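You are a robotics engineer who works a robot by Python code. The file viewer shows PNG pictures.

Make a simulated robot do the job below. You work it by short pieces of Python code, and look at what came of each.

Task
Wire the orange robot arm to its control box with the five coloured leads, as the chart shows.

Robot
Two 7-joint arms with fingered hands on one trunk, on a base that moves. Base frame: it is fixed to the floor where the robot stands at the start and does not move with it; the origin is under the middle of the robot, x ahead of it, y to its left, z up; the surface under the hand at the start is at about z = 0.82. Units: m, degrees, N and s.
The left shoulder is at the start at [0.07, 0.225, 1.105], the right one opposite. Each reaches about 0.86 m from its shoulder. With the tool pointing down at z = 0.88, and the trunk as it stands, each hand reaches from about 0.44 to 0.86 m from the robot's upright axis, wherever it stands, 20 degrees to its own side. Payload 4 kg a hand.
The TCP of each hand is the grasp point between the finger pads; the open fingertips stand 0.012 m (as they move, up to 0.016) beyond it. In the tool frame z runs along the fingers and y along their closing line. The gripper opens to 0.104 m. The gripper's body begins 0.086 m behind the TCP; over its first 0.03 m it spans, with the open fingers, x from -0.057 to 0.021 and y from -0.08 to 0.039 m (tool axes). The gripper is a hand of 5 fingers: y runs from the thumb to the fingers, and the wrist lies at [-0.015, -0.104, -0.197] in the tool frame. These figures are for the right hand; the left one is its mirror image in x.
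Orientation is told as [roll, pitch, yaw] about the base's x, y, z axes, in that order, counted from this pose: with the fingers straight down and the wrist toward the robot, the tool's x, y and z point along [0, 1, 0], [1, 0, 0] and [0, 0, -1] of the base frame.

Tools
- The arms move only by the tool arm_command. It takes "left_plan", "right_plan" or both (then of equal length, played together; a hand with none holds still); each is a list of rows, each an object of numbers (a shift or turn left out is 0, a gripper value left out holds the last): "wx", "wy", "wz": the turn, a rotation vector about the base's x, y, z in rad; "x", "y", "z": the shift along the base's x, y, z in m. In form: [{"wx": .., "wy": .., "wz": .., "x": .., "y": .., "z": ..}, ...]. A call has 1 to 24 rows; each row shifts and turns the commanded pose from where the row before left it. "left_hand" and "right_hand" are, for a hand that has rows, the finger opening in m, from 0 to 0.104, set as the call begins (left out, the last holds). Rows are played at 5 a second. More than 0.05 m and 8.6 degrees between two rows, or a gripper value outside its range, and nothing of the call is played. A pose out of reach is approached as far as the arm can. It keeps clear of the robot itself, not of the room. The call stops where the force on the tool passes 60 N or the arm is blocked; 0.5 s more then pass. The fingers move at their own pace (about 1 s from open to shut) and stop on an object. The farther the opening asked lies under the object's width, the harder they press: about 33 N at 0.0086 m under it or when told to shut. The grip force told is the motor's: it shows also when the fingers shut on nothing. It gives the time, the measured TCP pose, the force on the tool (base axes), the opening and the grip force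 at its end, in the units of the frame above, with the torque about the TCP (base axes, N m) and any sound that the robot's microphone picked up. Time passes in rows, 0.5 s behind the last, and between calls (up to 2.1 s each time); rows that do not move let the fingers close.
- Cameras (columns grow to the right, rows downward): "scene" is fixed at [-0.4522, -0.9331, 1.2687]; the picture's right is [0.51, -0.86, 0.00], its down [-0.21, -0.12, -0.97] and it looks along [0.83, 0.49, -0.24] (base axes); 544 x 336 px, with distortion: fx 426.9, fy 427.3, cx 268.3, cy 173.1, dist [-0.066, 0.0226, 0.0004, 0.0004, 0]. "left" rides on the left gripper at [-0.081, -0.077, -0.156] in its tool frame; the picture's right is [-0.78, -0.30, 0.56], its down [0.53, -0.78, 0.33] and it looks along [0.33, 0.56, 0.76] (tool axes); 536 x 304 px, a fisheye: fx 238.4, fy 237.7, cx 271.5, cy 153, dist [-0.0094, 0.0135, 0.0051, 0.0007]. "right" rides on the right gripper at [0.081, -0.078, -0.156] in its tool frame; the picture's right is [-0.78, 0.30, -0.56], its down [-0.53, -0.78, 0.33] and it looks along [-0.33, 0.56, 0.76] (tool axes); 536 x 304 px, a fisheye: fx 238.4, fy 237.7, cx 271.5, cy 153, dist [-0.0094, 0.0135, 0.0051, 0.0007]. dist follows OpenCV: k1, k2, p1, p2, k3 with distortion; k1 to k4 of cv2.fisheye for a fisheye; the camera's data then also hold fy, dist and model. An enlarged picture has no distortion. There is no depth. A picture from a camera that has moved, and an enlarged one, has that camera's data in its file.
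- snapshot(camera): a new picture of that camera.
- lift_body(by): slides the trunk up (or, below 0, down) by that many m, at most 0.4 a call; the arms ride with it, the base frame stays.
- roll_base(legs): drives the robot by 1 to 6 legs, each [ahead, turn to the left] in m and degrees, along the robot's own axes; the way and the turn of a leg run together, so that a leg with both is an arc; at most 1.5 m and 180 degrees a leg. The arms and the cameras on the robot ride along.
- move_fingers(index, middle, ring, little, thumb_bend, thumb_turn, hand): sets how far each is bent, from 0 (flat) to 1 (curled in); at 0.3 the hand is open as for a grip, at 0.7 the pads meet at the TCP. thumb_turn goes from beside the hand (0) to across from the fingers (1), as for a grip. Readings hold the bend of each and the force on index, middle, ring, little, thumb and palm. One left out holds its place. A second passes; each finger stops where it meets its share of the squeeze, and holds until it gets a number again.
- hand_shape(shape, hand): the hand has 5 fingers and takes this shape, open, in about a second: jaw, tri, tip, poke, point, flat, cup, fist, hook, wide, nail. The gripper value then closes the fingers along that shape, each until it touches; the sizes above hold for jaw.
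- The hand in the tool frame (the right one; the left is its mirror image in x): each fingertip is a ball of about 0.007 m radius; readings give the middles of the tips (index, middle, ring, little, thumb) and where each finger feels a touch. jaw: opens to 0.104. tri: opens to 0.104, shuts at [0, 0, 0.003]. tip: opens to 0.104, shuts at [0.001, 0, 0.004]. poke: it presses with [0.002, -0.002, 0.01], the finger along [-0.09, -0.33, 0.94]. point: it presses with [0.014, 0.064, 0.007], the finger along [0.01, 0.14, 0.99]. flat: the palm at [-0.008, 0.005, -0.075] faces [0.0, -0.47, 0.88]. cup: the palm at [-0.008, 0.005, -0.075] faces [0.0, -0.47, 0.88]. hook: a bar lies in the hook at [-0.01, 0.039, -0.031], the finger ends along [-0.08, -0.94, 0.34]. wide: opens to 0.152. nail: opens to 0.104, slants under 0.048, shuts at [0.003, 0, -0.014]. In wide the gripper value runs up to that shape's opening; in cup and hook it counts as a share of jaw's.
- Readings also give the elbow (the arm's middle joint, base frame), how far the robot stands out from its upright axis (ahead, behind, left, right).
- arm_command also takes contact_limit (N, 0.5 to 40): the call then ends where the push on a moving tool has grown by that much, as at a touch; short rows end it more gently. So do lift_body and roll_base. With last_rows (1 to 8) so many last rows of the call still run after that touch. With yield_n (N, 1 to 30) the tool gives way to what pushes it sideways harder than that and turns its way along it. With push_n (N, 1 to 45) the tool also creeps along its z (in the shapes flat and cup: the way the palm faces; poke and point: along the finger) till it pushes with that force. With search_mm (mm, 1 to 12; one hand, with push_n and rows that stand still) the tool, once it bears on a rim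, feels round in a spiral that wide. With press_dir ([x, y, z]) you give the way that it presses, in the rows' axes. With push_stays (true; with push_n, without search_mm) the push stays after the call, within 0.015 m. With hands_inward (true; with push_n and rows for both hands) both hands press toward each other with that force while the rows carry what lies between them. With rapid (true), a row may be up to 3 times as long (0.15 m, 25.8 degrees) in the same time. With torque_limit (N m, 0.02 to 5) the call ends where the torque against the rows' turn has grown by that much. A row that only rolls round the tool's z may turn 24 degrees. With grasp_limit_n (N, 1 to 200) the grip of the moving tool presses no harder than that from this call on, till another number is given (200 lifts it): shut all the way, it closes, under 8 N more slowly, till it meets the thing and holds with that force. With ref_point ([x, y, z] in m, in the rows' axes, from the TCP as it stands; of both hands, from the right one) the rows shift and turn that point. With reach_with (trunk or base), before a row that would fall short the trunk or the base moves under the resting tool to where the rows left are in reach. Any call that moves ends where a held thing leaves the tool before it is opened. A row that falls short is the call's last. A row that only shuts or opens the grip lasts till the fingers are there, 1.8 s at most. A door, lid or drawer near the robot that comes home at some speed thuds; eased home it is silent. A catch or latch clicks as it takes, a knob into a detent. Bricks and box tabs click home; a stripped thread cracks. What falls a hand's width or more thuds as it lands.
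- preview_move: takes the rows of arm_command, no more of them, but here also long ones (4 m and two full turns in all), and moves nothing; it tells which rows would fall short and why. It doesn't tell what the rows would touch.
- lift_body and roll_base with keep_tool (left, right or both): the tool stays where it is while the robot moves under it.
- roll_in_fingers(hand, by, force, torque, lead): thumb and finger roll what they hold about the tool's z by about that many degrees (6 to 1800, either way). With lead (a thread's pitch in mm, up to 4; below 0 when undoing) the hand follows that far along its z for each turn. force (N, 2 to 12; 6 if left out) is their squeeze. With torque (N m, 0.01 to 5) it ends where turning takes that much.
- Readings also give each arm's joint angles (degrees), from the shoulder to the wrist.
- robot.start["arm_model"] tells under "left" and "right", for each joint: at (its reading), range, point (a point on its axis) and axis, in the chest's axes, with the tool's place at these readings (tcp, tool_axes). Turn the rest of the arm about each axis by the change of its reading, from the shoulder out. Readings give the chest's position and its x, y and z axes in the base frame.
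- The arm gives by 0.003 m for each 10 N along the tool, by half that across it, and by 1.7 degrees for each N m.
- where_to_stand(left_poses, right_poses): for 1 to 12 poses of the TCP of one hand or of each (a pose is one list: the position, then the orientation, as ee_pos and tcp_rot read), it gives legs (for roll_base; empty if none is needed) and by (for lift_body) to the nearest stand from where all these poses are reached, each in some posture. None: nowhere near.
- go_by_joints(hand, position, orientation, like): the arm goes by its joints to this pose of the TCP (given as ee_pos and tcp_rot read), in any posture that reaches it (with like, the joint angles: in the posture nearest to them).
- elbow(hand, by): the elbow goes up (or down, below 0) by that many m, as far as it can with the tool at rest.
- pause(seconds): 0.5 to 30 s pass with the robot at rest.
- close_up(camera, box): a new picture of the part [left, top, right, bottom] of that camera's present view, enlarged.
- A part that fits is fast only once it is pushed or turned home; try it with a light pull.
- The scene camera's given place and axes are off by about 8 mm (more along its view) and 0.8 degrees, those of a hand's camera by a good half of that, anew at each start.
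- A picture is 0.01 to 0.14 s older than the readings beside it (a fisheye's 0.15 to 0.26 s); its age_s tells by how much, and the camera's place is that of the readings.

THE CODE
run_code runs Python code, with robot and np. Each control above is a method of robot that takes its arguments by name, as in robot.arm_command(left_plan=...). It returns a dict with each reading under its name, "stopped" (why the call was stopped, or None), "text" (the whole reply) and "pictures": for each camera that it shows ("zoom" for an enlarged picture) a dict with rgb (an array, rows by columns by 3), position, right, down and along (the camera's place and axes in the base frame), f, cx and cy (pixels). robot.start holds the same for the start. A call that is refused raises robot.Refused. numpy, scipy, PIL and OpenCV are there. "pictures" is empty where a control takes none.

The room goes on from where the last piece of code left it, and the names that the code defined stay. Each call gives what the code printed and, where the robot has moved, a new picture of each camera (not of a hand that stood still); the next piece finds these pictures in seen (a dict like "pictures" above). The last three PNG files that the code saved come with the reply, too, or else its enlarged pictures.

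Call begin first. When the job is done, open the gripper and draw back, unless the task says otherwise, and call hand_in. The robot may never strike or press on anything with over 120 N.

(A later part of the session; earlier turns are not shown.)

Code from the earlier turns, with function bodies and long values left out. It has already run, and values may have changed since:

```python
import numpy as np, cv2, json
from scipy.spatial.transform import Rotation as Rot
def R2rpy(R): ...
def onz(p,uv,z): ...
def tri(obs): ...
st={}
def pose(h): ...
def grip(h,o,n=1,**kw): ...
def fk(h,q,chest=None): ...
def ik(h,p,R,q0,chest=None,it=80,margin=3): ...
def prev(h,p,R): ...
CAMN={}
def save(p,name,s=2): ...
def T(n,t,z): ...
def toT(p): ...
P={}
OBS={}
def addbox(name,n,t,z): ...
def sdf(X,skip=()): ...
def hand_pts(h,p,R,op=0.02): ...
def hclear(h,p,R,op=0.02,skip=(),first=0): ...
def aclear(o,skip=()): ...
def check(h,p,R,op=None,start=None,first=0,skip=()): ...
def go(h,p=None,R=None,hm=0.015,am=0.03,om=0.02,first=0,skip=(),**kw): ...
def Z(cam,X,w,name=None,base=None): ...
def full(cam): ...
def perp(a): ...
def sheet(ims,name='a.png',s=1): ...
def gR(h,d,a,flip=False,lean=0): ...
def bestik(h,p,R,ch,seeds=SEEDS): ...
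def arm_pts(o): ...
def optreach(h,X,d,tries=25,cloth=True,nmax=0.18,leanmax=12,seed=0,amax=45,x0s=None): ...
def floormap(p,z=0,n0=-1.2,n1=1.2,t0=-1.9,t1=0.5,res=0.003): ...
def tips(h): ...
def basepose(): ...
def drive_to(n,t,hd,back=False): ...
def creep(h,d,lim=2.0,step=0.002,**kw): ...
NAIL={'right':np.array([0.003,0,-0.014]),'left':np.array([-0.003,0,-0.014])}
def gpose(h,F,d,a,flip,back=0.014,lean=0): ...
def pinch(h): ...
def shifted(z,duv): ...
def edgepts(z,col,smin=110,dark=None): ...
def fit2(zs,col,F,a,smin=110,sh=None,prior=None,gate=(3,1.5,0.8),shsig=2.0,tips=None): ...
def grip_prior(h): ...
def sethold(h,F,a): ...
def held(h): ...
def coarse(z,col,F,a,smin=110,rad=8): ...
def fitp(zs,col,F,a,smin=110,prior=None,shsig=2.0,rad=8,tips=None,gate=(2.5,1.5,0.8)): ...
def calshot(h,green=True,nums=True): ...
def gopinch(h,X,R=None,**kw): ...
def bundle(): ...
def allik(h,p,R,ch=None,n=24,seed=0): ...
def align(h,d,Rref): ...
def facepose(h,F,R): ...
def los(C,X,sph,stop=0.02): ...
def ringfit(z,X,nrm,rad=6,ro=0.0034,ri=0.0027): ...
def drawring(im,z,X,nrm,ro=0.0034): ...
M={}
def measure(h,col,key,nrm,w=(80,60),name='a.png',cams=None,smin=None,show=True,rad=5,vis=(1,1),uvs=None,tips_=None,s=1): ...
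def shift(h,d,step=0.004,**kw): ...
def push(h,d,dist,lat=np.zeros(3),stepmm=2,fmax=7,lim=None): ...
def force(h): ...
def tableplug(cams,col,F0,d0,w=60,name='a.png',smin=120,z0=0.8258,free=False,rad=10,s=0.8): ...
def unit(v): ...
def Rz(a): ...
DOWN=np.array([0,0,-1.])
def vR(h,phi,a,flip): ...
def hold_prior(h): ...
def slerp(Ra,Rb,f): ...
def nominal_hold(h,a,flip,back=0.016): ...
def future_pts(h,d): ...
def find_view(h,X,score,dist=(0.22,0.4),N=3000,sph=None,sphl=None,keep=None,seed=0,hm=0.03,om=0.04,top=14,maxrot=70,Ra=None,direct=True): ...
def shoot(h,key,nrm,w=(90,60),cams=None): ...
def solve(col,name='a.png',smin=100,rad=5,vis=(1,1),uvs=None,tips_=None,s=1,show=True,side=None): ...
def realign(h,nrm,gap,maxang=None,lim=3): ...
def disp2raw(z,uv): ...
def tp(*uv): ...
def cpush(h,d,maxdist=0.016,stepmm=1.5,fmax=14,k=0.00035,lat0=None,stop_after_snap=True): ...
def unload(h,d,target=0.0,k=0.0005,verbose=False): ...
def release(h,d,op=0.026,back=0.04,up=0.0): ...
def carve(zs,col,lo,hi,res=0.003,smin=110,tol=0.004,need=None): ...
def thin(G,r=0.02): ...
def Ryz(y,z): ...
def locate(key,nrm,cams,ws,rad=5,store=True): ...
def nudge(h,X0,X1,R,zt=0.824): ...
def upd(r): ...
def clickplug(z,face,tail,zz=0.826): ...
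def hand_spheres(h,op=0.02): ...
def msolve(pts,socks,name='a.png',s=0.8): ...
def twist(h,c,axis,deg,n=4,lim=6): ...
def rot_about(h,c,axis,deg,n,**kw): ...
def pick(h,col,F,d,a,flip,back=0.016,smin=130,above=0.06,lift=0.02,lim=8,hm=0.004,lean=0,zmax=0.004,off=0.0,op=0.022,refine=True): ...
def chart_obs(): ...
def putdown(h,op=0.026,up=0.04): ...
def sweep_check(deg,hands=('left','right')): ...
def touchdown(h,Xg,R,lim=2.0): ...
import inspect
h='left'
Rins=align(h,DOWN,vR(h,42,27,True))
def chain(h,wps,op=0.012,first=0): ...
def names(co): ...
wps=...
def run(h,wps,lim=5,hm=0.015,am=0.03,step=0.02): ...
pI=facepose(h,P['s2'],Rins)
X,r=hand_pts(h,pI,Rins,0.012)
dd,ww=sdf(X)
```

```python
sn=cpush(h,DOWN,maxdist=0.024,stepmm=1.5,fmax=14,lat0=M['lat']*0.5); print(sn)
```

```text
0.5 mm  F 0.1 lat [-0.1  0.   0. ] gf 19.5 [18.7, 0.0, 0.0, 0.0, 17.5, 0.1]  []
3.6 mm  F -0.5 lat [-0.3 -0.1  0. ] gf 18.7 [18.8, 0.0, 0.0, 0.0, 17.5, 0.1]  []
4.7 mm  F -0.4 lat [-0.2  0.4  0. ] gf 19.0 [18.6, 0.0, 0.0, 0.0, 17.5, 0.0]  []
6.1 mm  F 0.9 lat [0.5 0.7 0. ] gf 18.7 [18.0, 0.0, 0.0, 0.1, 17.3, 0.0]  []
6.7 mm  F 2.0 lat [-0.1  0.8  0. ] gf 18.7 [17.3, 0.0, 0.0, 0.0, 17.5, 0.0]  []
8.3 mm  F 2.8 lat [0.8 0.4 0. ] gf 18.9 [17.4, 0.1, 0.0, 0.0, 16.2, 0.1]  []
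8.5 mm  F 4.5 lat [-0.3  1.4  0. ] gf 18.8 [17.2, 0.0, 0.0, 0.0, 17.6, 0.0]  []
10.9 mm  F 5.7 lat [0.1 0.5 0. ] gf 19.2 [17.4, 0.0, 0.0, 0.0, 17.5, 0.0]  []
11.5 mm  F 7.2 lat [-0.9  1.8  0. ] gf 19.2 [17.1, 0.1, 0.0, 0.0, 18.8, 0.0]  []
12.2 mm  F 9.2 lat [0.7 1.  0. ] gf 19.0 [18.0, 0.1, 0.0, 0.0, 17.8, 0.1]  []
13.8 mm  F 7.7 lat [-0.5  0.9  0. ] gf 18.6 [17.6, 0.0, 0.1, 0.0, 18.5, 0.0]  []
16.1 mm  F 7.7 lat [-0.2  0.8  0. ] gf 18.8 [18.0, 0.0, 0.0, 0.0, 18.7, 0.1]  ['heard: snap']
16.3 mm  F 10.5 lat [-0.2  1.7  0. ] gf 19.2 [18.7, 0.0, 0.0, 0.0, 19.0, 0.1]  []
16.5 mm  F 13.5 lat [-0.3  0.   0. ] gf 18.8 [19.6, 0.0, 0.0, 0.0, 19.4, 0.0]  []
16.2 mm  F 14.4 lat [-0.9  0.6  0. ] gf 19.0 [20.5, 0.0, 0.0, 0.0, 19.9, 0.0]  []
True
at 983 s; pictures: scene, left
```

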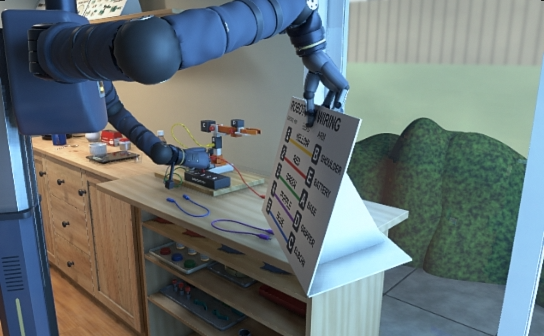

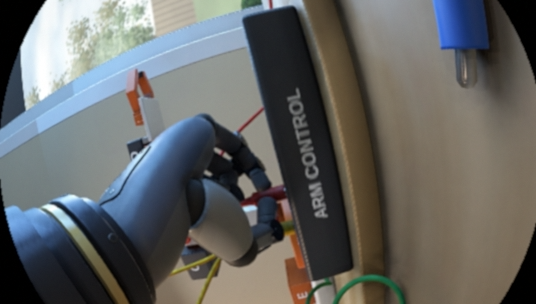

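```python
def letgo(h,d,op=0.024,dist=0.04,extra=None):
    unload(h,d,1.5); grip(h,op,n=3); print('open F',np.round(toT(force(h)),1),st[h+'_finger forces'])
    v=-pose(h)[1][:,2]*dist+(0 if extra is None else extra)
    r=shift(h,v,step=0.005,contact_limit=2.5); print('back',r['stopped'],toT(pinch(h)),st[h+'_wrist_force'])
letgo(h,DOWN)
upd(robot.pause(seconds=0.5))
z1=Z('left',P['s2']+[0,0,0.015],80); z2=Z('scene',P['s2']+[0,0,0.015],30)
sheet([z1['rgb'],z2['rgb']],'a.png',1)
```

```text
F [ 1.7 -0.5  1.6] p [0.7335 0.2174 0.8882]
open F [ 0.1  0.1 -0.1] [0.0, 0.0, 0.1, 0.1, 0.0, 0.0]
back None [0.6957 0.1867 0.9092] [0.2, 0.8, -0.1]
at 992 s; pictures: scene, left, a.png
```

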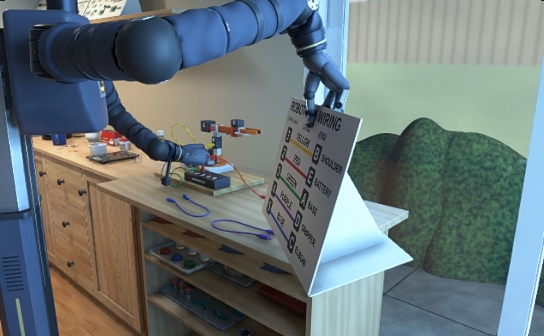

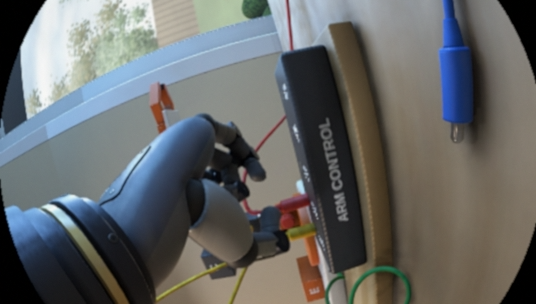

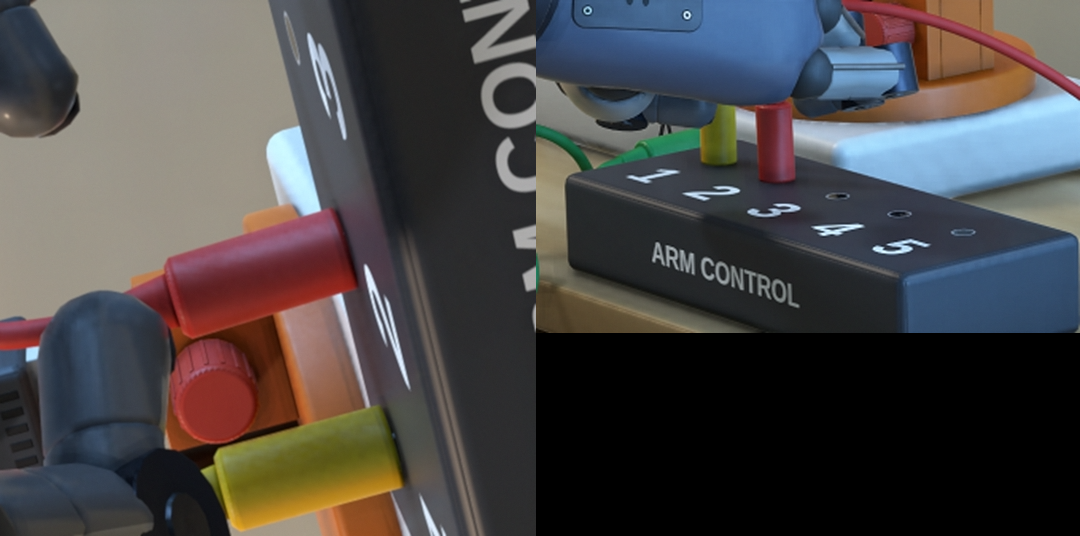

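```python
addbox('p2',(0.72,0.732),(0.205,0.217),(0.872,0.93))
pA,RA=pose(h)
Rl=gR(h,T(0,-1,0),33,True)
wps=[(T(0.66,0.15,0.935),RA),(T(0.66,0.02,0.95),slerp(RA,Rl,0.5)),(T(0.72,-0.12,0.93),Rl)]
chain(h,wps,op=0.024)
run(h,wps[:2],step=0.025)
upd(robot.pause(seconds=0.5))
for c in ['left','right']: save(full(c),c+'.png',2)
```

```text
[0.66  0.15  0.935] {'hand': (0.0389, 'box', 5), 'arm': (0.0951, 'yloop', 6), 'oth': 0.33, 'ik': 0.0, 'q': array([ 14.,  48., -66., 126., -41., -99.,  28.])}
[0.66 0.02 0.95] {'hand': (0.06, 'box', 0), 'arm': (0.0922, 'yloop', 6), 'oth': 0.33, 'ik': 0.0, 'q': array([ 16.,  29., -46., 124., -17., -95.,  49.])}
[ 0.72 -0.12  0.93] {'hand': (0.0836, 'toparm', 16), 'arm': (0.1031, 'table', 6), 'oth': 0.33, 'ik': 0.0, 'q': array([ 18.,  11., -28., 100.,  -1., -67.,  73.])}
[0.6604 0.1494 0.9346] [ 0.1  0.6 -0.4] 0.0236 0.1 [14.5, 48.7, -66.9, 126.3, -40.4, -98.4, 28.3]
[0.6595 0.0203 0.9505] [0.3 0.6 0.5] 0.0236 0.0 [16.7, 29.8, -46.4, 124.2, -16.8, -95.4, 50.2]
at 1001 s; pictures: scene, left, left.png, right.png
```

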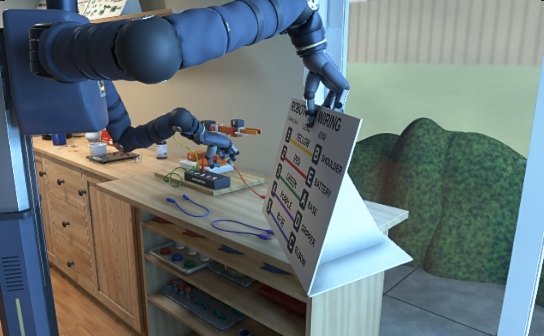

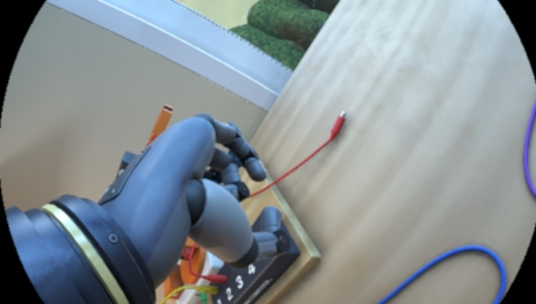

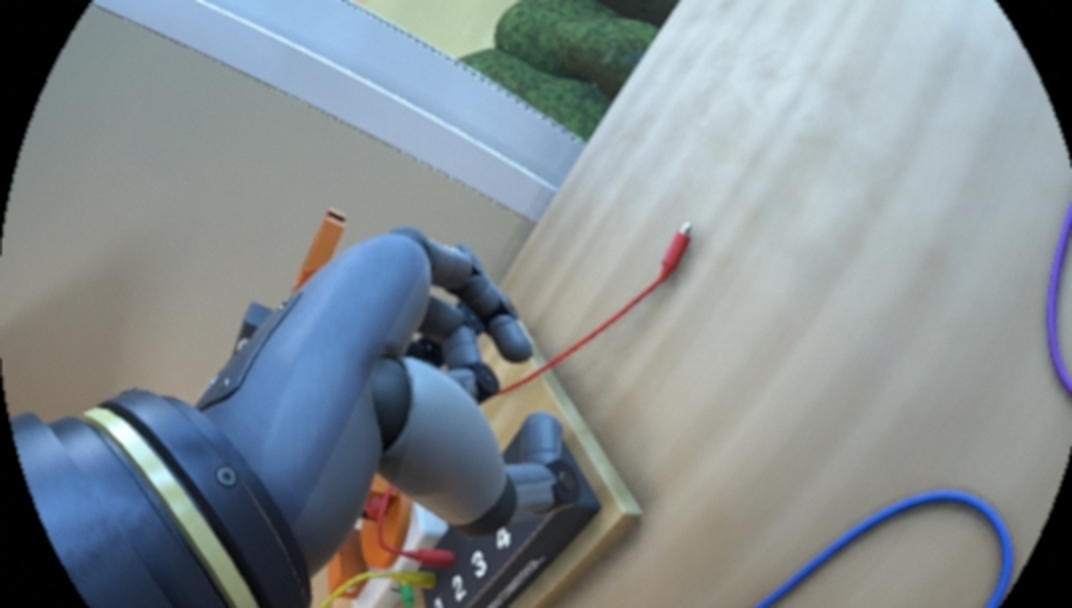

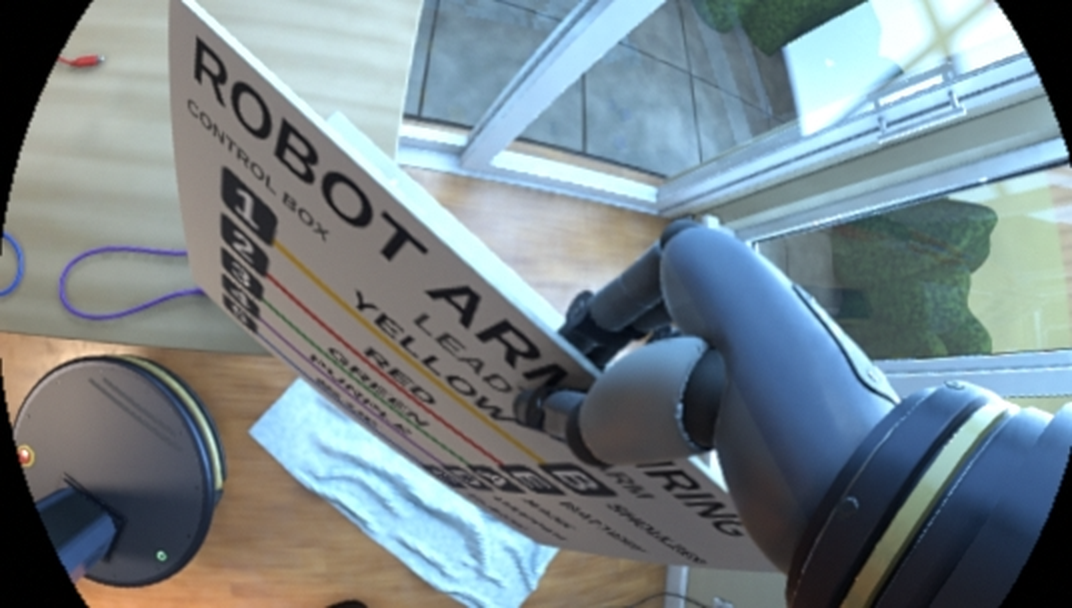

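```python
pl=full('left')
Fr,dr=clickplug(pl,(342,117),(335,135))
Fr,dr=tableplug(['left'],'red',Fr,dr,w=60,smin=90)
dr=unit([dr[0],dr[1],0])
for aa in [33,28]:
    R=gR(h,dr,aa,True); X=Fr-dr*0.016
    print(aa,check(h,X+[0,0,0.04]-R@NAIL[h],R,op=0.022),hclear(h,X-R@NAIL[h],R,0.022,skip=('table',)),allik(h,X-R@NAIL[h],R,n=6)[:1])
print({k:(np.round(toT(v[0])-v[2],3),np.round(toT(v[0])+v[2],3)) for k,v in OBS.items()})
```

```text
click [ 0.7751 -0.0717  0.826 ] [ 0.2855 -0.9584  0.    ] len 0.028
red F [ 0.7743 -0.0708  0.8258] a [ 0.1478 -0.989   0.0042] n [215] sh []
33 {'hand': (0.037, 'table', 7), 'arm': (0.0888, 'yloop', 11), 'oth': 0.33, 'ik': 0.0, 'q': array([ 15.,  18., -25.,  92.,  -2., -56.,  81.])} (0.0468, 'board', 16) [(31.473817010579165, array([ 14.,  16., -26.,  85.,  -5., -49.,  82.]), (0.0697, 'box', 16))]
28 {'hand': (0.0371, 'table', 7), 'arm': (0.0906, 'yloop', 10), 'oth': 0.33, 'ik': 0.0, 'q': array([ 17.,  17., -26.,  91.,  -3., -61.,  79.])} (0.0509, 'board', 16) [(34.77126764823889, array([ 16.,  16., -28.,  85.,  -5., -55.,  81.]), (0.0801, 'box', 15))]
{'table': (array([ 0.455, -0.47 ,  0.   ]), array([1.  , 0.6 , 0.82])), 'cab': (array([0.55, 0.6 , 0.  ]), array([1.  , 2.  , 0.82])), 'board': (array([0.668, 0.08 , 0.82 ]), array([0.925, 0.462, 0.836])), 'box': (array([0.68 , 0.094, 0.83 ]), array([0.752, 0.273, 0.872])), 'wbase': (array([0.787, 0.245, 0.83 ]), array([0.905, 0.435, 0.865])), 'turn': (array([0.795, 0.25 , 0.86 ]), array([0.895, 0.36 , 0.88 ])), 'batt': (array([0.815, 0.385, 0.86 ]), array([0.89 , 0.432, 0.902])), 'col': (array([0.83 , 0.258, 0.86 ]), array([0.875, 0.3  , 1.   ])), 'knob': (array([0.835, 0.3  , 0.86 ]), array([0.87 , 0.33 , 0.935])), 'toparm': (array([0.815, 0.035, 0.995]), array([0.88 , 0.35 , 1.035])), 'Cm':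 (array([0.828, 0.303, 1.   ]), array([0.875, 0.352, 1.056])), 'Dm': (array([0.83, 0.13, 1.  ]), array([0.875, 0.178, 1.058])), 'wall': (array([ 1.03, -2.  ,  0.  ]), array([1.3, 2. , 2.5])), 'shelf': (array([0.75, 0.85, 1.35]), array([1.03, 2.  , 1.9 ])), 'clutter': (array([0.6 , 0.75, 0.82]), array([1.  , 1.8 , 0.97])), 'tower': (array([-0.43, -0.57,  0.  ]), array([-0.23, -0.37,  0.72])), 'heldchart': (array([ 0.269, -0.597,  0.842]), array([ 0.699, -0.427,  1.182])), 'yloop': (array([0.66, 0.26, 0.9 ]), array([0.8 , 0.4 , 1.06])), 'p1': (array([0.72 , 0.238, 0.872]), array([0.732, 0.25 , 0.925])), 'p2': (array([0.72 , 0.205, 0.872]), array([0.732, 0.217, 0.93 ]))}
at 1001 s; pictures: a.png
```

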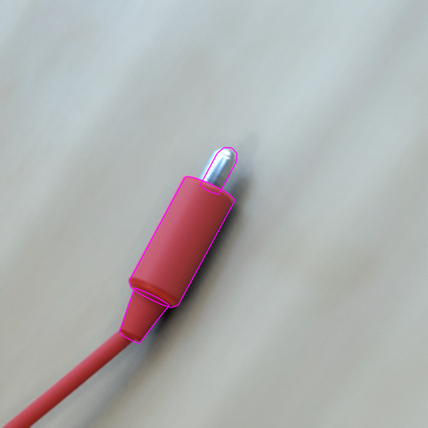

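```python
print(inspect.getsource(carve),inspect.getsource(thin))
v=find_view(h,T(0.77,0.32,0.95),lambda d:d@unit(T(1,0.25,-0.45)),dist=(0.26,0.36),maxrot=80,hm=0.035)
```

```text
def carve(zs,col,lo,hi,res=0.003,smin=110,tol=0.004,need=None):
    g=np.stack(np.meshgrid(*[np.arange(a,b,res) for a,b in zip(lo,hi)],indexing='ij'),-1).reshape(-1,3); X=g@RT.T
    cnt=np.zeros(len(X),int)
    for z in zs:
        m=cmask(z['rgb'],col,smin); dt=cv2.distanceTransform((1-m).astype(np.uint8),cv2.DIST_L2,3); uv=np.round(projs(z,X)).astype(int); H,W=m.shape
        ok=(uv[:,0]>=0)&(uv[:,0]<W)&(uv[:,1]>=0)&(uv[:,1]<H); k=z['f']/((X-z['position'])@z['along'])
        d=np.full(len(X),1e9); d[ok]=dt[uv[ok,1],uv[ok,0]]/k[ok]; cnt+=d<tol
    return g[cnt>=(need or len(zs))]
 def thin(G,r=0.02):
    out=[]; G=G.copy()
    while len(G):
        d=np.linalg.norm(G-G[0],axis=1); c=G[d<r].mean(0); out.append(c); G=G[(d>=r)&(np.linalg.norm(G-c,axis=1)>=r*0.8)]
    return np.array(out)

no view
at 1001 s; pictures: none, as the robot has not moved
```

```python
for seed in range(4):
    v=find_view(h,T(0.77,0.30,0.95),lambda d:0.5*d@unit(T(1,0.2,-0.3)),dist=(0.28,0.42),maxrot=75,hm=0.035,seed=seed,top=30,N=4000)
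    if v: break
print(toT(pinch(h)),np.round(R2rpy(pose(h)[1])))
```

```text
no view
no view
no view
no view
[0.6594 0.0207 0.9504] [ 15. -13. -35.]
at 1001 s; pictures: none, as the robot has not moved
```

```python
for dirv in [T(0.6,0.7,-0.4),T(0.5,0.6,-0.7),T(0.8,0.5,-0.6)]:
    v=find_view(h,T(0.77,0.30,0.95),lambda d:2*d@unit(dirv),dist=(0.2,0.32),maxrot=90,hm=0.03,top=30,N=4000)
    if v: break
print(toT(pose(h)[0]+pose(h)[1]@CAMN[h][0]))
```

```text
no view
no view
no view
[ 0.5224 -0.0438  1.0464]
at 1001 s; pictures: none, as the robot has not moved
```

```python
pA,RA=pose(h); Xl=T(0.77,0.30,0.95)
def camuv(h,p,R,X):
    t,Rc=CAMN[h]; v=(R@Rc).T@(X-(p+R@t)); th=np.arctan2(np.hypot(v[0],v[1]),v[2]); k=238*th/max(np.hypot(v[0],v[1]),1e-9); return np.round([271+k*v[0],153+k*v[1]])
for yaw in [40,60,80]:
  for X in [T(0.66,0.10,1.0),T(0.62,0.15,1.02),T(0.7,0.10,1.12)]:
    R=Rz(yaw)@RA; p=X-R@NAIL[h]; print(yaw,toT(X),camuv(h,p,R,Xl),toT(p+R@CAMN[h][0]),check(h,p,R))
```

```text
40 [0.66 0.1  1.  ] [224. 167.] [ 0.5965 -0.0374  1.096 ] {'hand': (0.0988, 'box', 5), 'arm': (0.0921, 'table', 6), 'oth': 0.33, 'ik': 0.0, 'q': array([   9.,    4.,  -24.,  125.,  -51., -115.,   38.])}
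40 [0.62 0.15 1.02] [252. 140.] [0.5565 0.0126 1.116 ] {'hand': (0.0676, 'yloop', 15), 'arm': (0.0951, 'table', 6), 'oth': 0.33, 'ik': 0.0001, 'q': array([   1.,    3.,  -21.,  138.,  -56., -115.,   30.])}
40 [0.7  0.1  1.12] [277. 207.] [ 0.6365 -0.0374  1.216 ] {'hand': (0.093, 'toparm', 3), 'arm': (0.0885, 'yloop', 6), 'oth': 0.323, 'ik': 0.0001, 'q': array([  27.,  -10.,  -11.,  125.,  -63., -115.,   10.])}
60 [0.66 0.1  1.  ] [244. 125.] [ 0.6473 -0.0509  1.096 ] {'hand': (0.0991, 'box', 5), 'arm': (0.0926, 'table', 6), 'oth': 0.321, 'ik': 0.0001, 'q': array([  12.,  -11.,  -15.,  114.,  -70., -115.,   41.])}
60 [0.62 0.15 1.02] [277. 103.] [ 0.6073 -0.0009  1.116 ] {'hand': (0.076, 'yloop', 15), 'arm': (0.0929, 'table', 6), 'oth': 0.321, 'ik': 0.0, 'q': array([   4.,  -11.,  -15.,  129.,  -74., -115.,   33.])}
60 [0.7  0.1  1.12] [291. 171.] [ 0.6873 -0.0509  1.216 ] {'hand': (0.092, 'toparm', 3), 'arm': (0.0964, 'yloop', 6), 'oth': 0.308, 'ik': 0.0, 'q': array([  31.,  -18.,   -6.,  114.,  -80., -115.,   20.])}
80 [0.66 0.1  1.  ] [271.  86.] [ 0.6997 -0.0461  1.096 ] {'hand': (0.0994, 'box', 5), 'arm': (0.0932, 'table', 6), 'oth': 0.294, 'ik': 0.0019, 'q': array([  18.,  -23.,   -3.,  104.,  -85., -115.,   50.])}
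80 [0.62 0.15 1.02] [308.  70.] [0.6597 0.0039 1.116 ] {'hand': (0.0736, 'yloop', 3), 'arm': (0.0921, 'table', 6), 'oth': 0.294, 'ik': 0.0, 'q': array([  10.,  -23.,   -5.,  119.,  -88., -115.,   41.])}
80 [0.7  0.1  1.12] [312. 138.] [ 0.7397 -0.0461  1.216 ] {'hand': (0.0919, 'toparm', 3), 'arm': (0.0973, 'table', 6), 'oth': 0.294, 'ik': 0.0169, 'q': array([  36.,  -23.,    2.,  104.,  -93., -115.,   32.])}
at 1001 s; pictures: none, as the robot has not moved
```

```python
HPOLY=np.array([(-50,200),(100,185),(170,112),(218,105),(275,160),(298,255),(245,278),(195,255),(160,320),(-50,320)],np.float32)
def seen_ok(h,p,R,X,m=8):
    u=camuv(h,p,R,X)
    if h=='right': u[0]=540-u[0]
    return (m<u[1]<304-m) and np.hypot(u[0]-271,u[1]-153)<245 and cv2.pointPolygonTest(HPOLY,(float(u[0]),float(u[1])),True)<-m
def view2(h,pts,lo,hi,score,N=6000,maxrot=90,seed=0,hm=0.035,am=0.05,top=40,om=0.04):
    rn=np.random.default_rng(seed); p_,Ra=pose(h); c=[]
    for k in range(N):
        w=rn.normal(0,1,3); R=Rot.from_rotvec(unit(w)*np.radians(maxrot)*rn.uniform()**0.5).as_matrix()@Ra
        p=T(*rn.uniform(lo,hi))
        if all(seen_ok(h,p,R,X) for X in pts): C=p+R@CAMN[h][0]; c.append((score(C)-0.05*Rot.from_matrix(R@Ra.T).magnitude(),p,R,C))
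    c.sort(key=lambda x:-x[0]); n=0
    for sc,p,R,C in c:
        if hclear(h,p,R,0.03)[0]<hm: continue
        q,e=ik(h,p,R,st[h+'_joint angles'],it=25,margin=5)
        if e>1e-3: continue
        k=check(h,p,R); n+=1
        if k['hand'][0]>hm*0.7 and k['arm'][0]>am and k['oth']>om and k['ik']<0.002 and prev(h,p,R).startswith('every'):
            print(len(c),'view',round(sc,2),'cam',toT(C),'tcp',toT(p),np.round(R2rpy(R)),k); return p,R
        if n>top: break
    print('none',len(c),n)
pts=[T(0.727,0.244,0.9),T(0.72,0.35,1.06),T(0.79,0.275,0.95),T(0.85,0.407,0.9),T(0.66,0.38,0.95)]
v=view2(h,pts,(0.5,0.0,0.92),(0.72,0.45,1.2),lambda C:-np.linalg.norm(C-T(0.5,0.4,1.12)))
```

```text
none 848 41
at 1001 s; pictures: none, as the robot has not moved
```

```python
pA,RA=pose(h)
print(prev(h,pA+[0,0,0.02],RA)[:300]); print(check(h,pA+[0,0,0.02],RA))
def view2(h,pts,lo,hi,score,N=6000,maxrot=90,seed=0,hm=0.035,am=0.05,top=40,om=0.04,verbose=0):
    rn=np.random.default_rng(seed); p_,Ra=pose(h); c=[]
    for k in range(N):
        w=rn.normal(0,1,3); R=Rot.from_rotvec(unit(w)*np.radians(maxrot)*rn.uniform()**0.5).as_matrix()@Ra
        p=T(*rn.uniform(lo,hi))
        if all(seen_ok(h,p,R,X) for X in pts): C=p+R@CAMN[h][0]; c.append((score(C)-0.05*Rot.from_matrix(R@Ra.T).magnitude(),p,R,C))
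    c.sort(key=lambda x:-x[0]); n=0
    for sc,p,R,C in c:
        if hclear(h,p,R,0.03)[0]<hm: continue
        q,e=ik(h,p,R,st[h+'_joint angles'],it=25,margin=5)
        if e>1e-3 or aclear(fk(h,q)[2])[0]<am: continue
        k=check(h,p,R); n+=1
        good=k['hand'][0]>hm*0.7 and k['arm'][0]>am and k['oth']>om and k['ik']<0.002
        t=prev(h,p,R) if good else ''
        if n<=verbose: print(toT(p),np.round(R2rpy(R)),k,t[:200])
        if good and t.startswith('every'):
            print(len(c),'view',round(sc,2),'cam',toT(C),'tcp',toT(p),np.round(R2rpy(R)),k); return p,R
        if n>top: break
    print('none',len(c),n)
v=view2(h,pts,(0.5,0.0,0.92),(0.72,0.45,1.2),lambda C:-np.linalg.norm(C-T(0.5,0.4,1.12)),top=10,verbose=10)
```

```text
every row is in reach
left fingertips at the last pose, as now bent (base frame): [[0.664, -0.129, 0.974], [0.64, -0.11, 1.004], [0.644, -0.096, 1.014], [0.646, -0.087, 1.023], [0.633, -0.108, 0.966]]
{'hand': (0.1048, 'box', 7), 'arm': (0.0982, 'yloop', 6), 'oth': 0.33, 'ik': 0.0, 'q': array([ 18.,  29., -45., 127., -15., -99.,  48.])}
[0.6939 0.4201 1.0997] [ 47. -29. -65.] {'hand': (-0.0115, 'yloop', 5), 'arm': (0.1035, 'yloop', 6), 'oth': 0.33, 'ik': 0.0232, 'q': array([-29., 135., -72., 135., -64., -95., 141.])} 
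[0.691  0.4333 1.0993] [ 46. -39. -57.] {'hand': (-0.0114, 'yloop', 0), 'arm': (0.1048, 'yloop', 6), 'oth': 0.33, 'ik': 0.0209, 'q': array([ -34.,  129.,  -68.,  135.,  -58., -107.,  145.])} 
[0.718  0.4368 1.0986] [ 52. -16. -62.] {'hand': (-0.0236, 'yloop', 5), 'arm': (0.0997, 'yloop', 6), 'oth': 0.33, 'ik': 0.0175, 'q': array([-18., 138., -69., 136., -53., -75., 129.])} 
[0.6968 0.4436 1.0807] [ 27. -11. -41.] {'hand': (-0.0205, 'yloop', 0), 'arm': (0.103, 'yloop', 6), 'oth': 0.33, 'ik': 0.0147, 'q': array([  4., 141., -71., 136., -41., -38., 138.])} 
[0.6446 0.3489 1.1107] [ 42. -21. -87.] {'hand': (0.0206, 'yloop', 0), 'arm': (0.1019, 'yloop', 6), 'oth': 0.33, 'ik': 0.0375, 'q': array([-65.,  25.,  72., 139., 107., -40., -80.])} 
[0.7088 0.4257 1.1472] [ 48. -15. -72.] {'hand': (-0.0081, 'yloop', 6), 'arm': (0.0977, 'yloop', 6), 'oth': 0.33, 'ik': 0.0302, 'q': array([  1., 147., -78., 134., -76., -58., 142.])} 
[0.6173 0.4435 1.0836] [ 29. -19. -64.] {'hand': (0.0006, 'yloop', 2), 'arm': (0.105, 'yloop', 6), 'oth': 0.33, 'ik': 0.0398, 'q': array([-66.,  18.,  78., 133., 102., -47., -66.])} 
[0.6239 0.3806 1.1248] [ 29. -40. -72.] {'hand': (0.0251, 'yloop', 0), 'arm': (0.1053, 'yloop', 6), 'oth': 0.33, 'ik': 0.0397, 'q': array([-59.,  14.,  74., 134., 124., -45., -80.])} 
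[0.6046 0.4007 0.9827] [-59. -14.  22.] {'hand': (-0.0025, 'yloop', 3), 'arm': (0.1118, 'yloop', 6), 'oth': 0.33, 'ik': 0.0002, 'q': array([-59.,   0.,  50., 125., 111., -21., -14.])} 
[0.6332 0.4078 1.106 ] [ 46. -28. -83.] {'hand': (0.0113, 'yloop', 1), 'arm': (0.1046, 'yloop', 6), 'oth': 0.33, 'ik': 0.0355, 'q': array([-60.,  14.,  73., 132., 120., -44., -98.])} 
none 848 11
at 1001 s; pictures: scene
```

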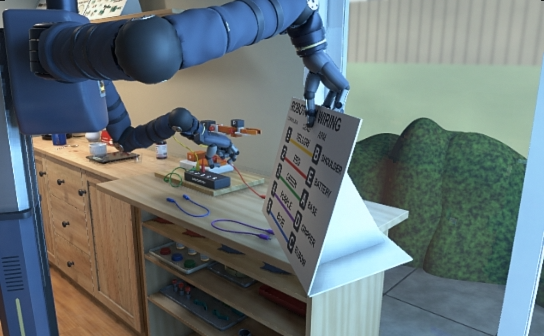

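```python
nominal_hold(h,30,True)
for phi in [-90,-70,-50,-30,-10,10,30]:
    R=align(h,DOWN,vR(h,phi,30,True)); p=facepose(h,P['E'],R)
    s=allik(h,p,R,n=10)
    print(phi,hclear(h,p,R,0.024,first=7),hclear(h,p,R,0.024,first=7,skip=('batt',)),toT(p+R@CAMN[h][0]),s[0] if s else None)
z=Z('scene',T(0.77,0.32,0.96),90); save(z,'a.png',2)
```

```text
-90 (0.0092, 'batt', 7) (0.0154, 'yloop', 15) [0.9255 0.5719 0.9225] None
-70 (0.0087, 'yloop', 15) (0.0087, 'yloop', 15) [0.8645 0.5876 0.9225] None
-50 (-0.0002, 'yloop', 16) (-0.0002, 'yloop', 16) [0.8017 0.5815 0.9225] None
-30 (-0.0058, 'yloop', 17) (-0.0058, 'yloop', 17) [0.7448 0.5543 0.9225] (29.94971370272248, array([ -3.,  54.,  21.,  51., -61.,  80.,  12.]), (0.0894, 'yloop', 11))
-10 (-0.026, 'yloop', 17) (-0.026, 'yloop', 17) [0.7007 0.5093 0.9225] (29.57441733550879, array([-20.,  86., -29.,  73.,  33.,  42., -27.]), (0.092, 'yloop', 15))
10 (-0.0427, 'yloop', 17) (-0.0427, 'yloop', 17) [0.6746 0.4519 0.9225] (16.156657768668026, array([-22.,  37.,  34.,  89., -90.,  36.,  55.]), (0.0385, 'yloop', 16))
30 (-0.0521, 'yloop', 18) (-0.0521, 'yloop', 18) [0.6697 0.389  0.9225] (-0.34788650164594515, array([-23.,  88., -27.,  98., -45., -36.,  72.]), (-0.0175, 'yloop', 16))
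at 1001 s; pictures: a.png
```

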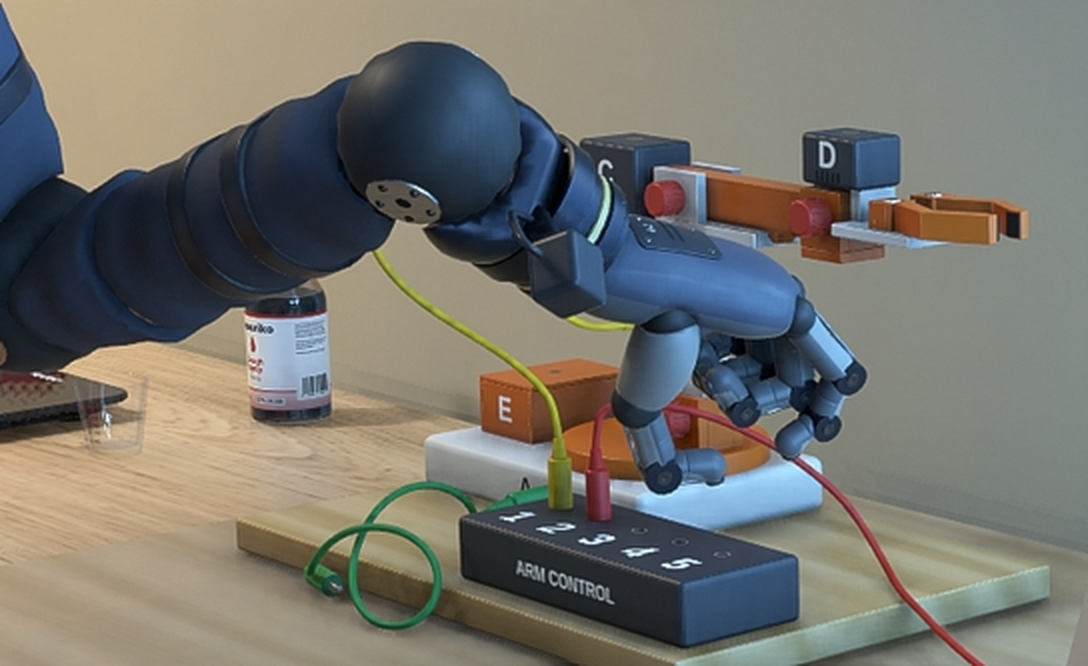

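```python
v=view2(h,pts,(0.55,-0.05,1.05),(0.8,0.25,1.25),lambda C:-np.linalg.norm(C-T(0.62,0.15,1.33)),top=30,verbose=0,N=12000,maxrot=70)
if v:
    go(h,v[0],v[1],step=0.03,contact_limit=5); upd(robot.pause(seconds=0.6))
    zL=full('left'); save(zL,'left.png',2); zS=Z('scene',T(0.77,0.32,0.96),90); save(zS,'a.png',2)
```

```text
1142 view -0.09 cam [0.6086 0.1974 1.2898] tcp [0.7497 0.2375 1.1662] [ 20.   3. -58.] {'hand': (0.0733, 'yloop', 7), 'arm': (0.0672, 'yloop', 6), 'oth': 0.33, 'ik': 0.0, 'q': array([ 19.,  72.,   7., 127.,  64., -94.,   8.])}
left at [0.7826 0.0714 1.1632] [ 19.2   3.5 -58. ] err 0.0038 0.6 F [-0.4, -0.9, -0.6] q [19.6, 71.8, 6.0, 127.1, 63.6, -93.8, 8.3]
at 1015 s; pictures: scene, left, left.png, a.png
```

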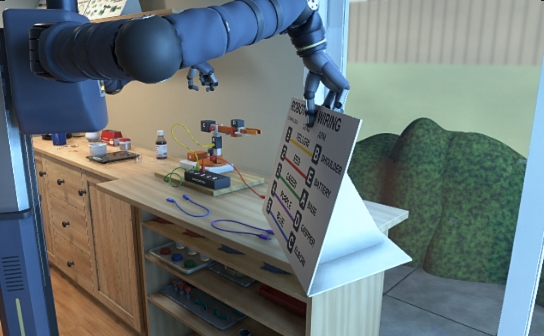

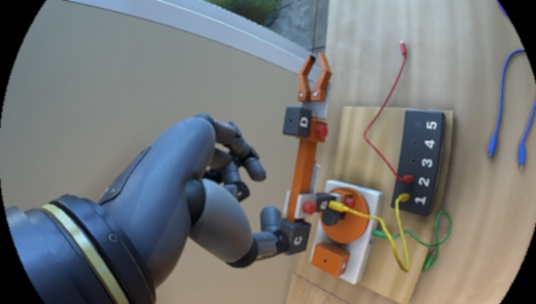

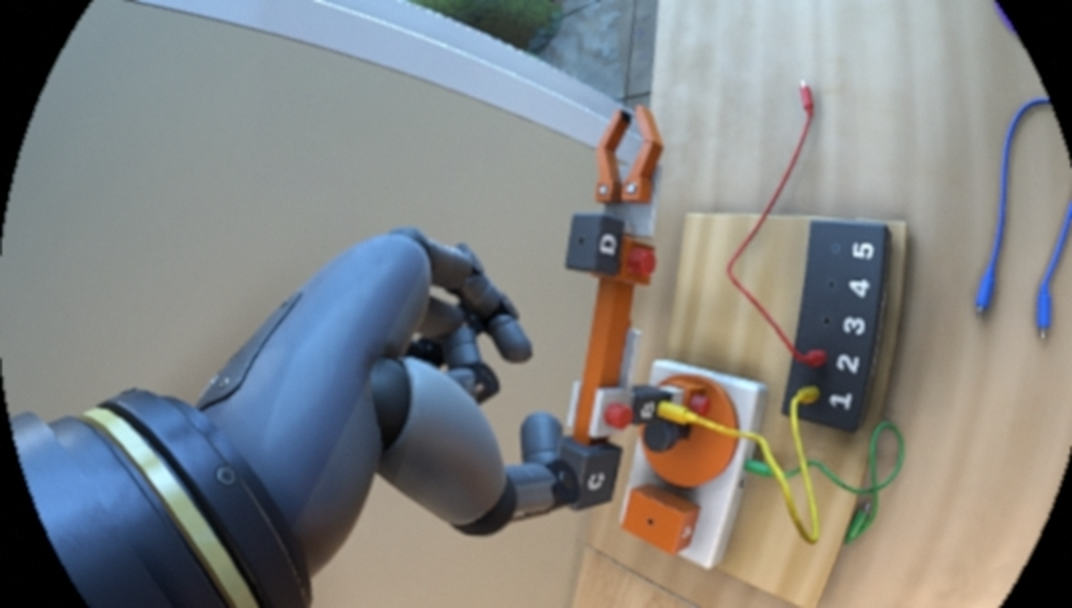

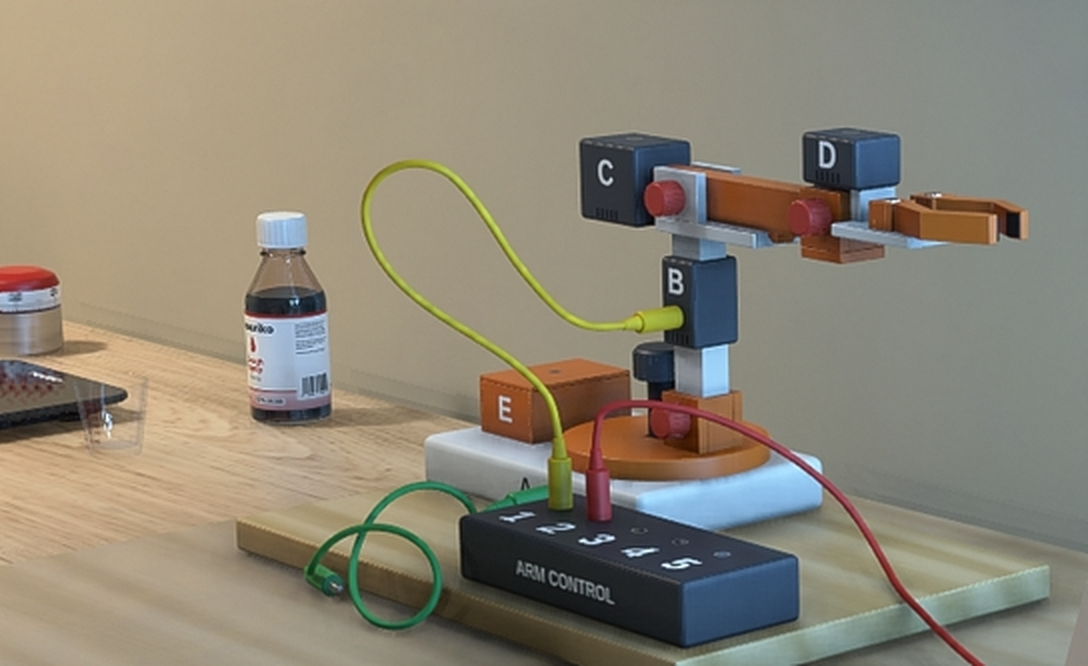

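```python
zY=Z('left',T(0.75,0.31,0.97),130)
Gy=carve([zY,zS],'yellow',(0.62,0.2,0.9),(0.85,0.45,1.1),smin=110,tol=0.002)
print(np.round(thin(Gy,0.025),3))
zR=Z('left',T(0.78,0.1,0.88),170)
Gr=carve([zR,zS],'red',(0.70,-0.05,0.83),(0.84,0.23,0.96),smin=90,tol=0.0015)
print(np.round(thin(Gr,0.025),3))
pl=full('left')
P['C']=onz(pl,(285,240),1.056); P['D']=onz(pl,(290.5,120.5),1.058); print(toT(P['C']),toT(P['D']))
ims=[]
for k in ['C','D','E']:
    a_=Z('left',P[k],40); b_=Z('scene',P[k],24)
    ims+=[cv2.resize(drawring(a_['rgb'].copy(),a_,P[k],DOWN),(400,400)),cv2.resize(drawring(b_['rgb'].copy(),b_,P[k],DOWN)[:,106:439],(400,400))]
from PIL import Image
Image.fromarray(np.vstack([np.hstack(ims[0::2]),np.hstack(ims[1::2])])).save('a.png')
```

```text
[[0.645 0.242 1.057]
 [0.641 0.272 1.043]
 [0.644 0.277 1.012]
 [0.646 0.257 0.994]
 [0.662 0.291 1.044]
 [0.663 0.309 1.012]
 [0.674 0.265 1.05 ]
 [0.67  0.255 0.975]
 [0.678 0.306 0.987]
 [0.683 0.234 1.024]
 [0.694 0.265 1.033]
 [0.694 0.288 0.968]
 [0.697 0.234 1.002]
 [0.702 0.308 0.967]
 [0.705 0.238 0.946]
 [0.699 0.34  1.04 ]
 [0.708 0.266 0.953]
 [0.713 0.266 1.007]
 [0.72  0.242 0.919]
 [0.723 0.292 0.949]
 [0.729 0.248 0.901]
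 [0.721 0.256 0.937]
 [0.723 0.377 0.976]
 [0.735 0.27  0.983]
 [0.745 0.284 0.928]
 [0.761 0.275 0.963]
 [0.76  0.288 0.906]
 [0.794 0.275 0.955]
 [0.822 0.275 0.955]
 [0.839 0.283 0.945]]
[[ 0.724  0.212  0.895]
 [ 0.73   0.215  0.873]
 [ 0.733  0.208  0.928]
 [ 0.755  0.189  0.924]
 [ 0.769 -0.012  0.838]
 [ 0.779  0.016  0.84 ]
 [ 0.778  0.064  0.878]
 [ 0.779  0.172  0.92 ]
 [ 0.783  0.087  0.892]
 [ 0.785  0.042  0.848]
 [ 0.796  0.071  0.856]
 [ 0.798  0.109  0.888]
 [ 0.798  0.042  0.831]
 [ 0.801  0.092  0.868]
 [ 0.802  0.16   0.904]
 [ 0.81   0.073  0.837]
 [ 0.818  0.13   0.88 ]
 [ 0.82   0.099  0.848]
 [ 0.823  0.117  0.862]
 [ 0.827  0.147  0.878]
 [ 0.833  0.102  0.832]
 [ 0.837  0.128  0.851]]
[0.8252 0.3212 1.056 ] [0.8484 0.1528 1.058 ]
at 1015 s; pictures: a.png
```

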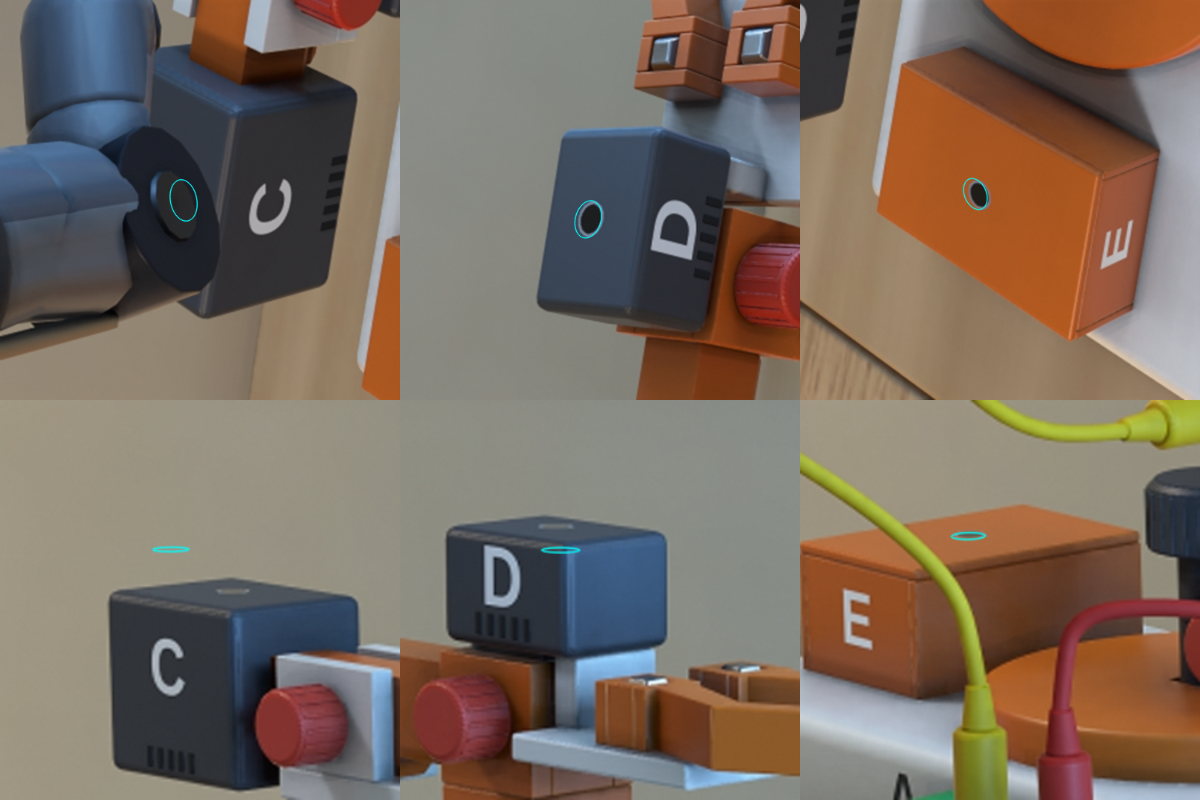

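```python
b_=Z('scene',P['D'],24); a_=Z('left',P['D'],40)
s_=333/400
Xd,e=tri([(a_,np.array([190.5,219])*536/400),(b_,np.array([106+155*s_,126*s_]))]); print(toT(Xd),e); P['D']=Xd
im1=locate('D',DOWN,['left','scene'],[40,24])
zD1=a_
pA,RA=pose(h)
go(h,pA+T(0.03,0.10,0.0),Rz(-12)@RA,step=0.02,contact_limit=5); upd(robot.pause(seconds=0.6))
zY2=Z('left',T(0.75,0.31,0.97),130)
Gy=carve([zY,zS,zY2],'yellow',(0.62,0.2,0.9),(0.85,0.45,1.1),smin=110,tol=0.002)
print(np.round(thin(Gy,0.025),3))
save(full('left'),'left.png',2)
```

```text
[0.8452 0.1526 1.0626] [array([-9.7, -6.2]), array([-4.1,  3.8])]
D [0.8427 0.1534 1.065 ] d [-2.5  0.8  2.4] e mm [array([-1.5, -1. ]), array([-1.1,  1. ])] [16.3, 4.9]
left at [0.8331 0.1634 1.1644] [ 19.6   3.  -69.9] err 0.0015 0.6 F [0.5, -0.7, 0.6] q [1.0, 61.9, 38.7, 114.8, 70.4, -97.1, -28.3]
[[0.662 0.301 1.035]
 [0.666 0.306 1.003]
 [0.678 0.277 1.049]
 [0.683 0.294 0.977]
 [0.699 0.267 1.028]
 [0.702 0.274 0.959]
 [0.717 0.25  0.937]
 [0.719 0.266 1.   ]
 [0.724 0.243 0.908]
 [0.741 0.271 0.978]
 [0.766 0.276 0.96 ]
 [0.801 0.274 0.955]
 [0.828 0.276 0.953]]
at 1020 s; pictures: scene, left, left.png
```

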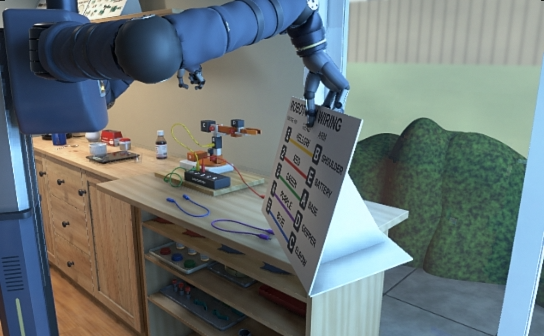

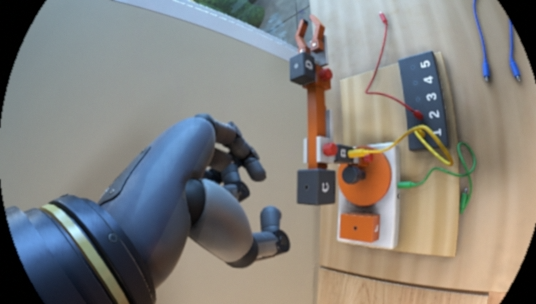

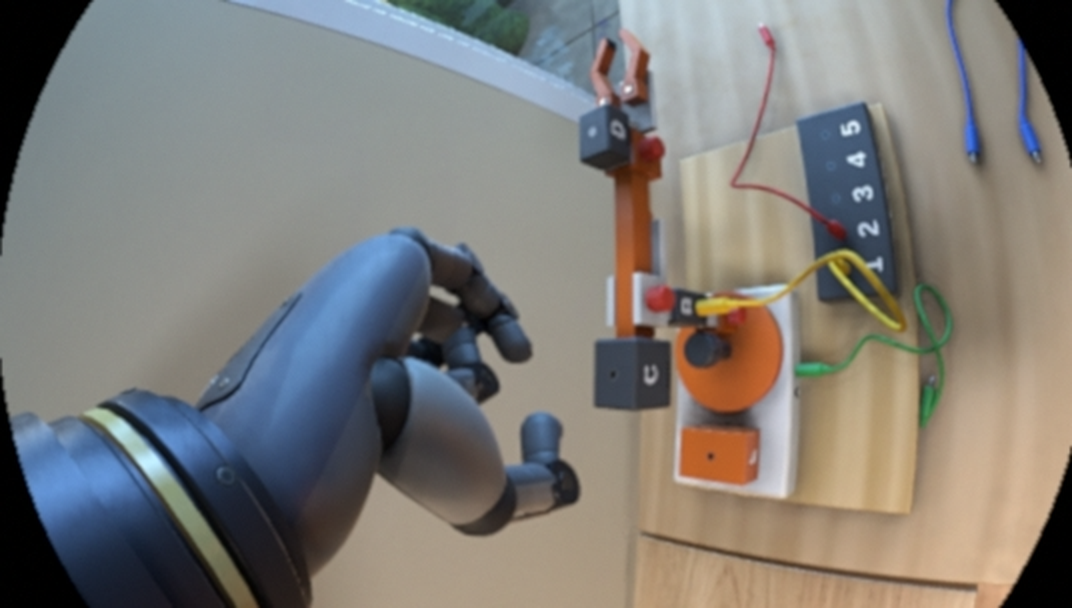

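```python
OBS.pop('yloop')
addbox('yl1',(0.657,0.705),(0.262,0.312),(0.955,1.055)); addbox('yl2',(0.70,0.732),(0.238,0.28),(0.90,1.03)); addbox('yl3',(0.73,0.83),(0.265,0.283),(0.947,0.995))
pl=full('left')
a_=Z('left',onz(pl,(306.5,187),1.05),40); b_=Z('scene',T(0.85,0.325,1.05),24)
P['C']=onz(pl,(306.5,187),1.05); print(toT(P['C']))
ims=locate('C',DOWN,['left','scene'],[40,24],rad=8)
ims+=locate('C',DOWN,['left','scene'],[40,24],rad=3)
Dold=P['D'].copy()
ims+=locate('D',DOWN,['left','scene'],[40,24],rad=4)
ims+=locate('E',DOWN,['left','scene'],[40,24],rad=4,store=False)
Image.fromarray(np.vstack([np.hstack(ims[0::2]),np.hstack(ims[1::2])])).resize((1280,640),Image.BICUBIC).save('a.png')
```

```text
[0.8432 0.3271 1.05  ]
C [0.8466 0.3268 1.0467] d [ 3.3 -0.3 -3.3] e mm [array([-0.3, -0.2]), array([-0. , -0.1])] [16.1, 4.9]
C [0.8473 0.3267 1.0463] d [ 0.7 -0.1 -0.4] e mm [array([-0.6, -0.3]), array([-0.2,  0. ])] [16.2, 4.9]
D [0.8444 0.1543 1.0656] d [1.7 0.9 0.6] e mm [array([-0.7, -0.2]), array([-0.2,  0.2])] [15.7, 4.8]
E [0.8516 0.4063 0.902 ] d [ 1.2 -0.4  0.6] e mm [array([0.2, 0.1]), array([ 0.5, -0.4])] [16.8, 6.8]
at 1020 s; pictures: a.png
```

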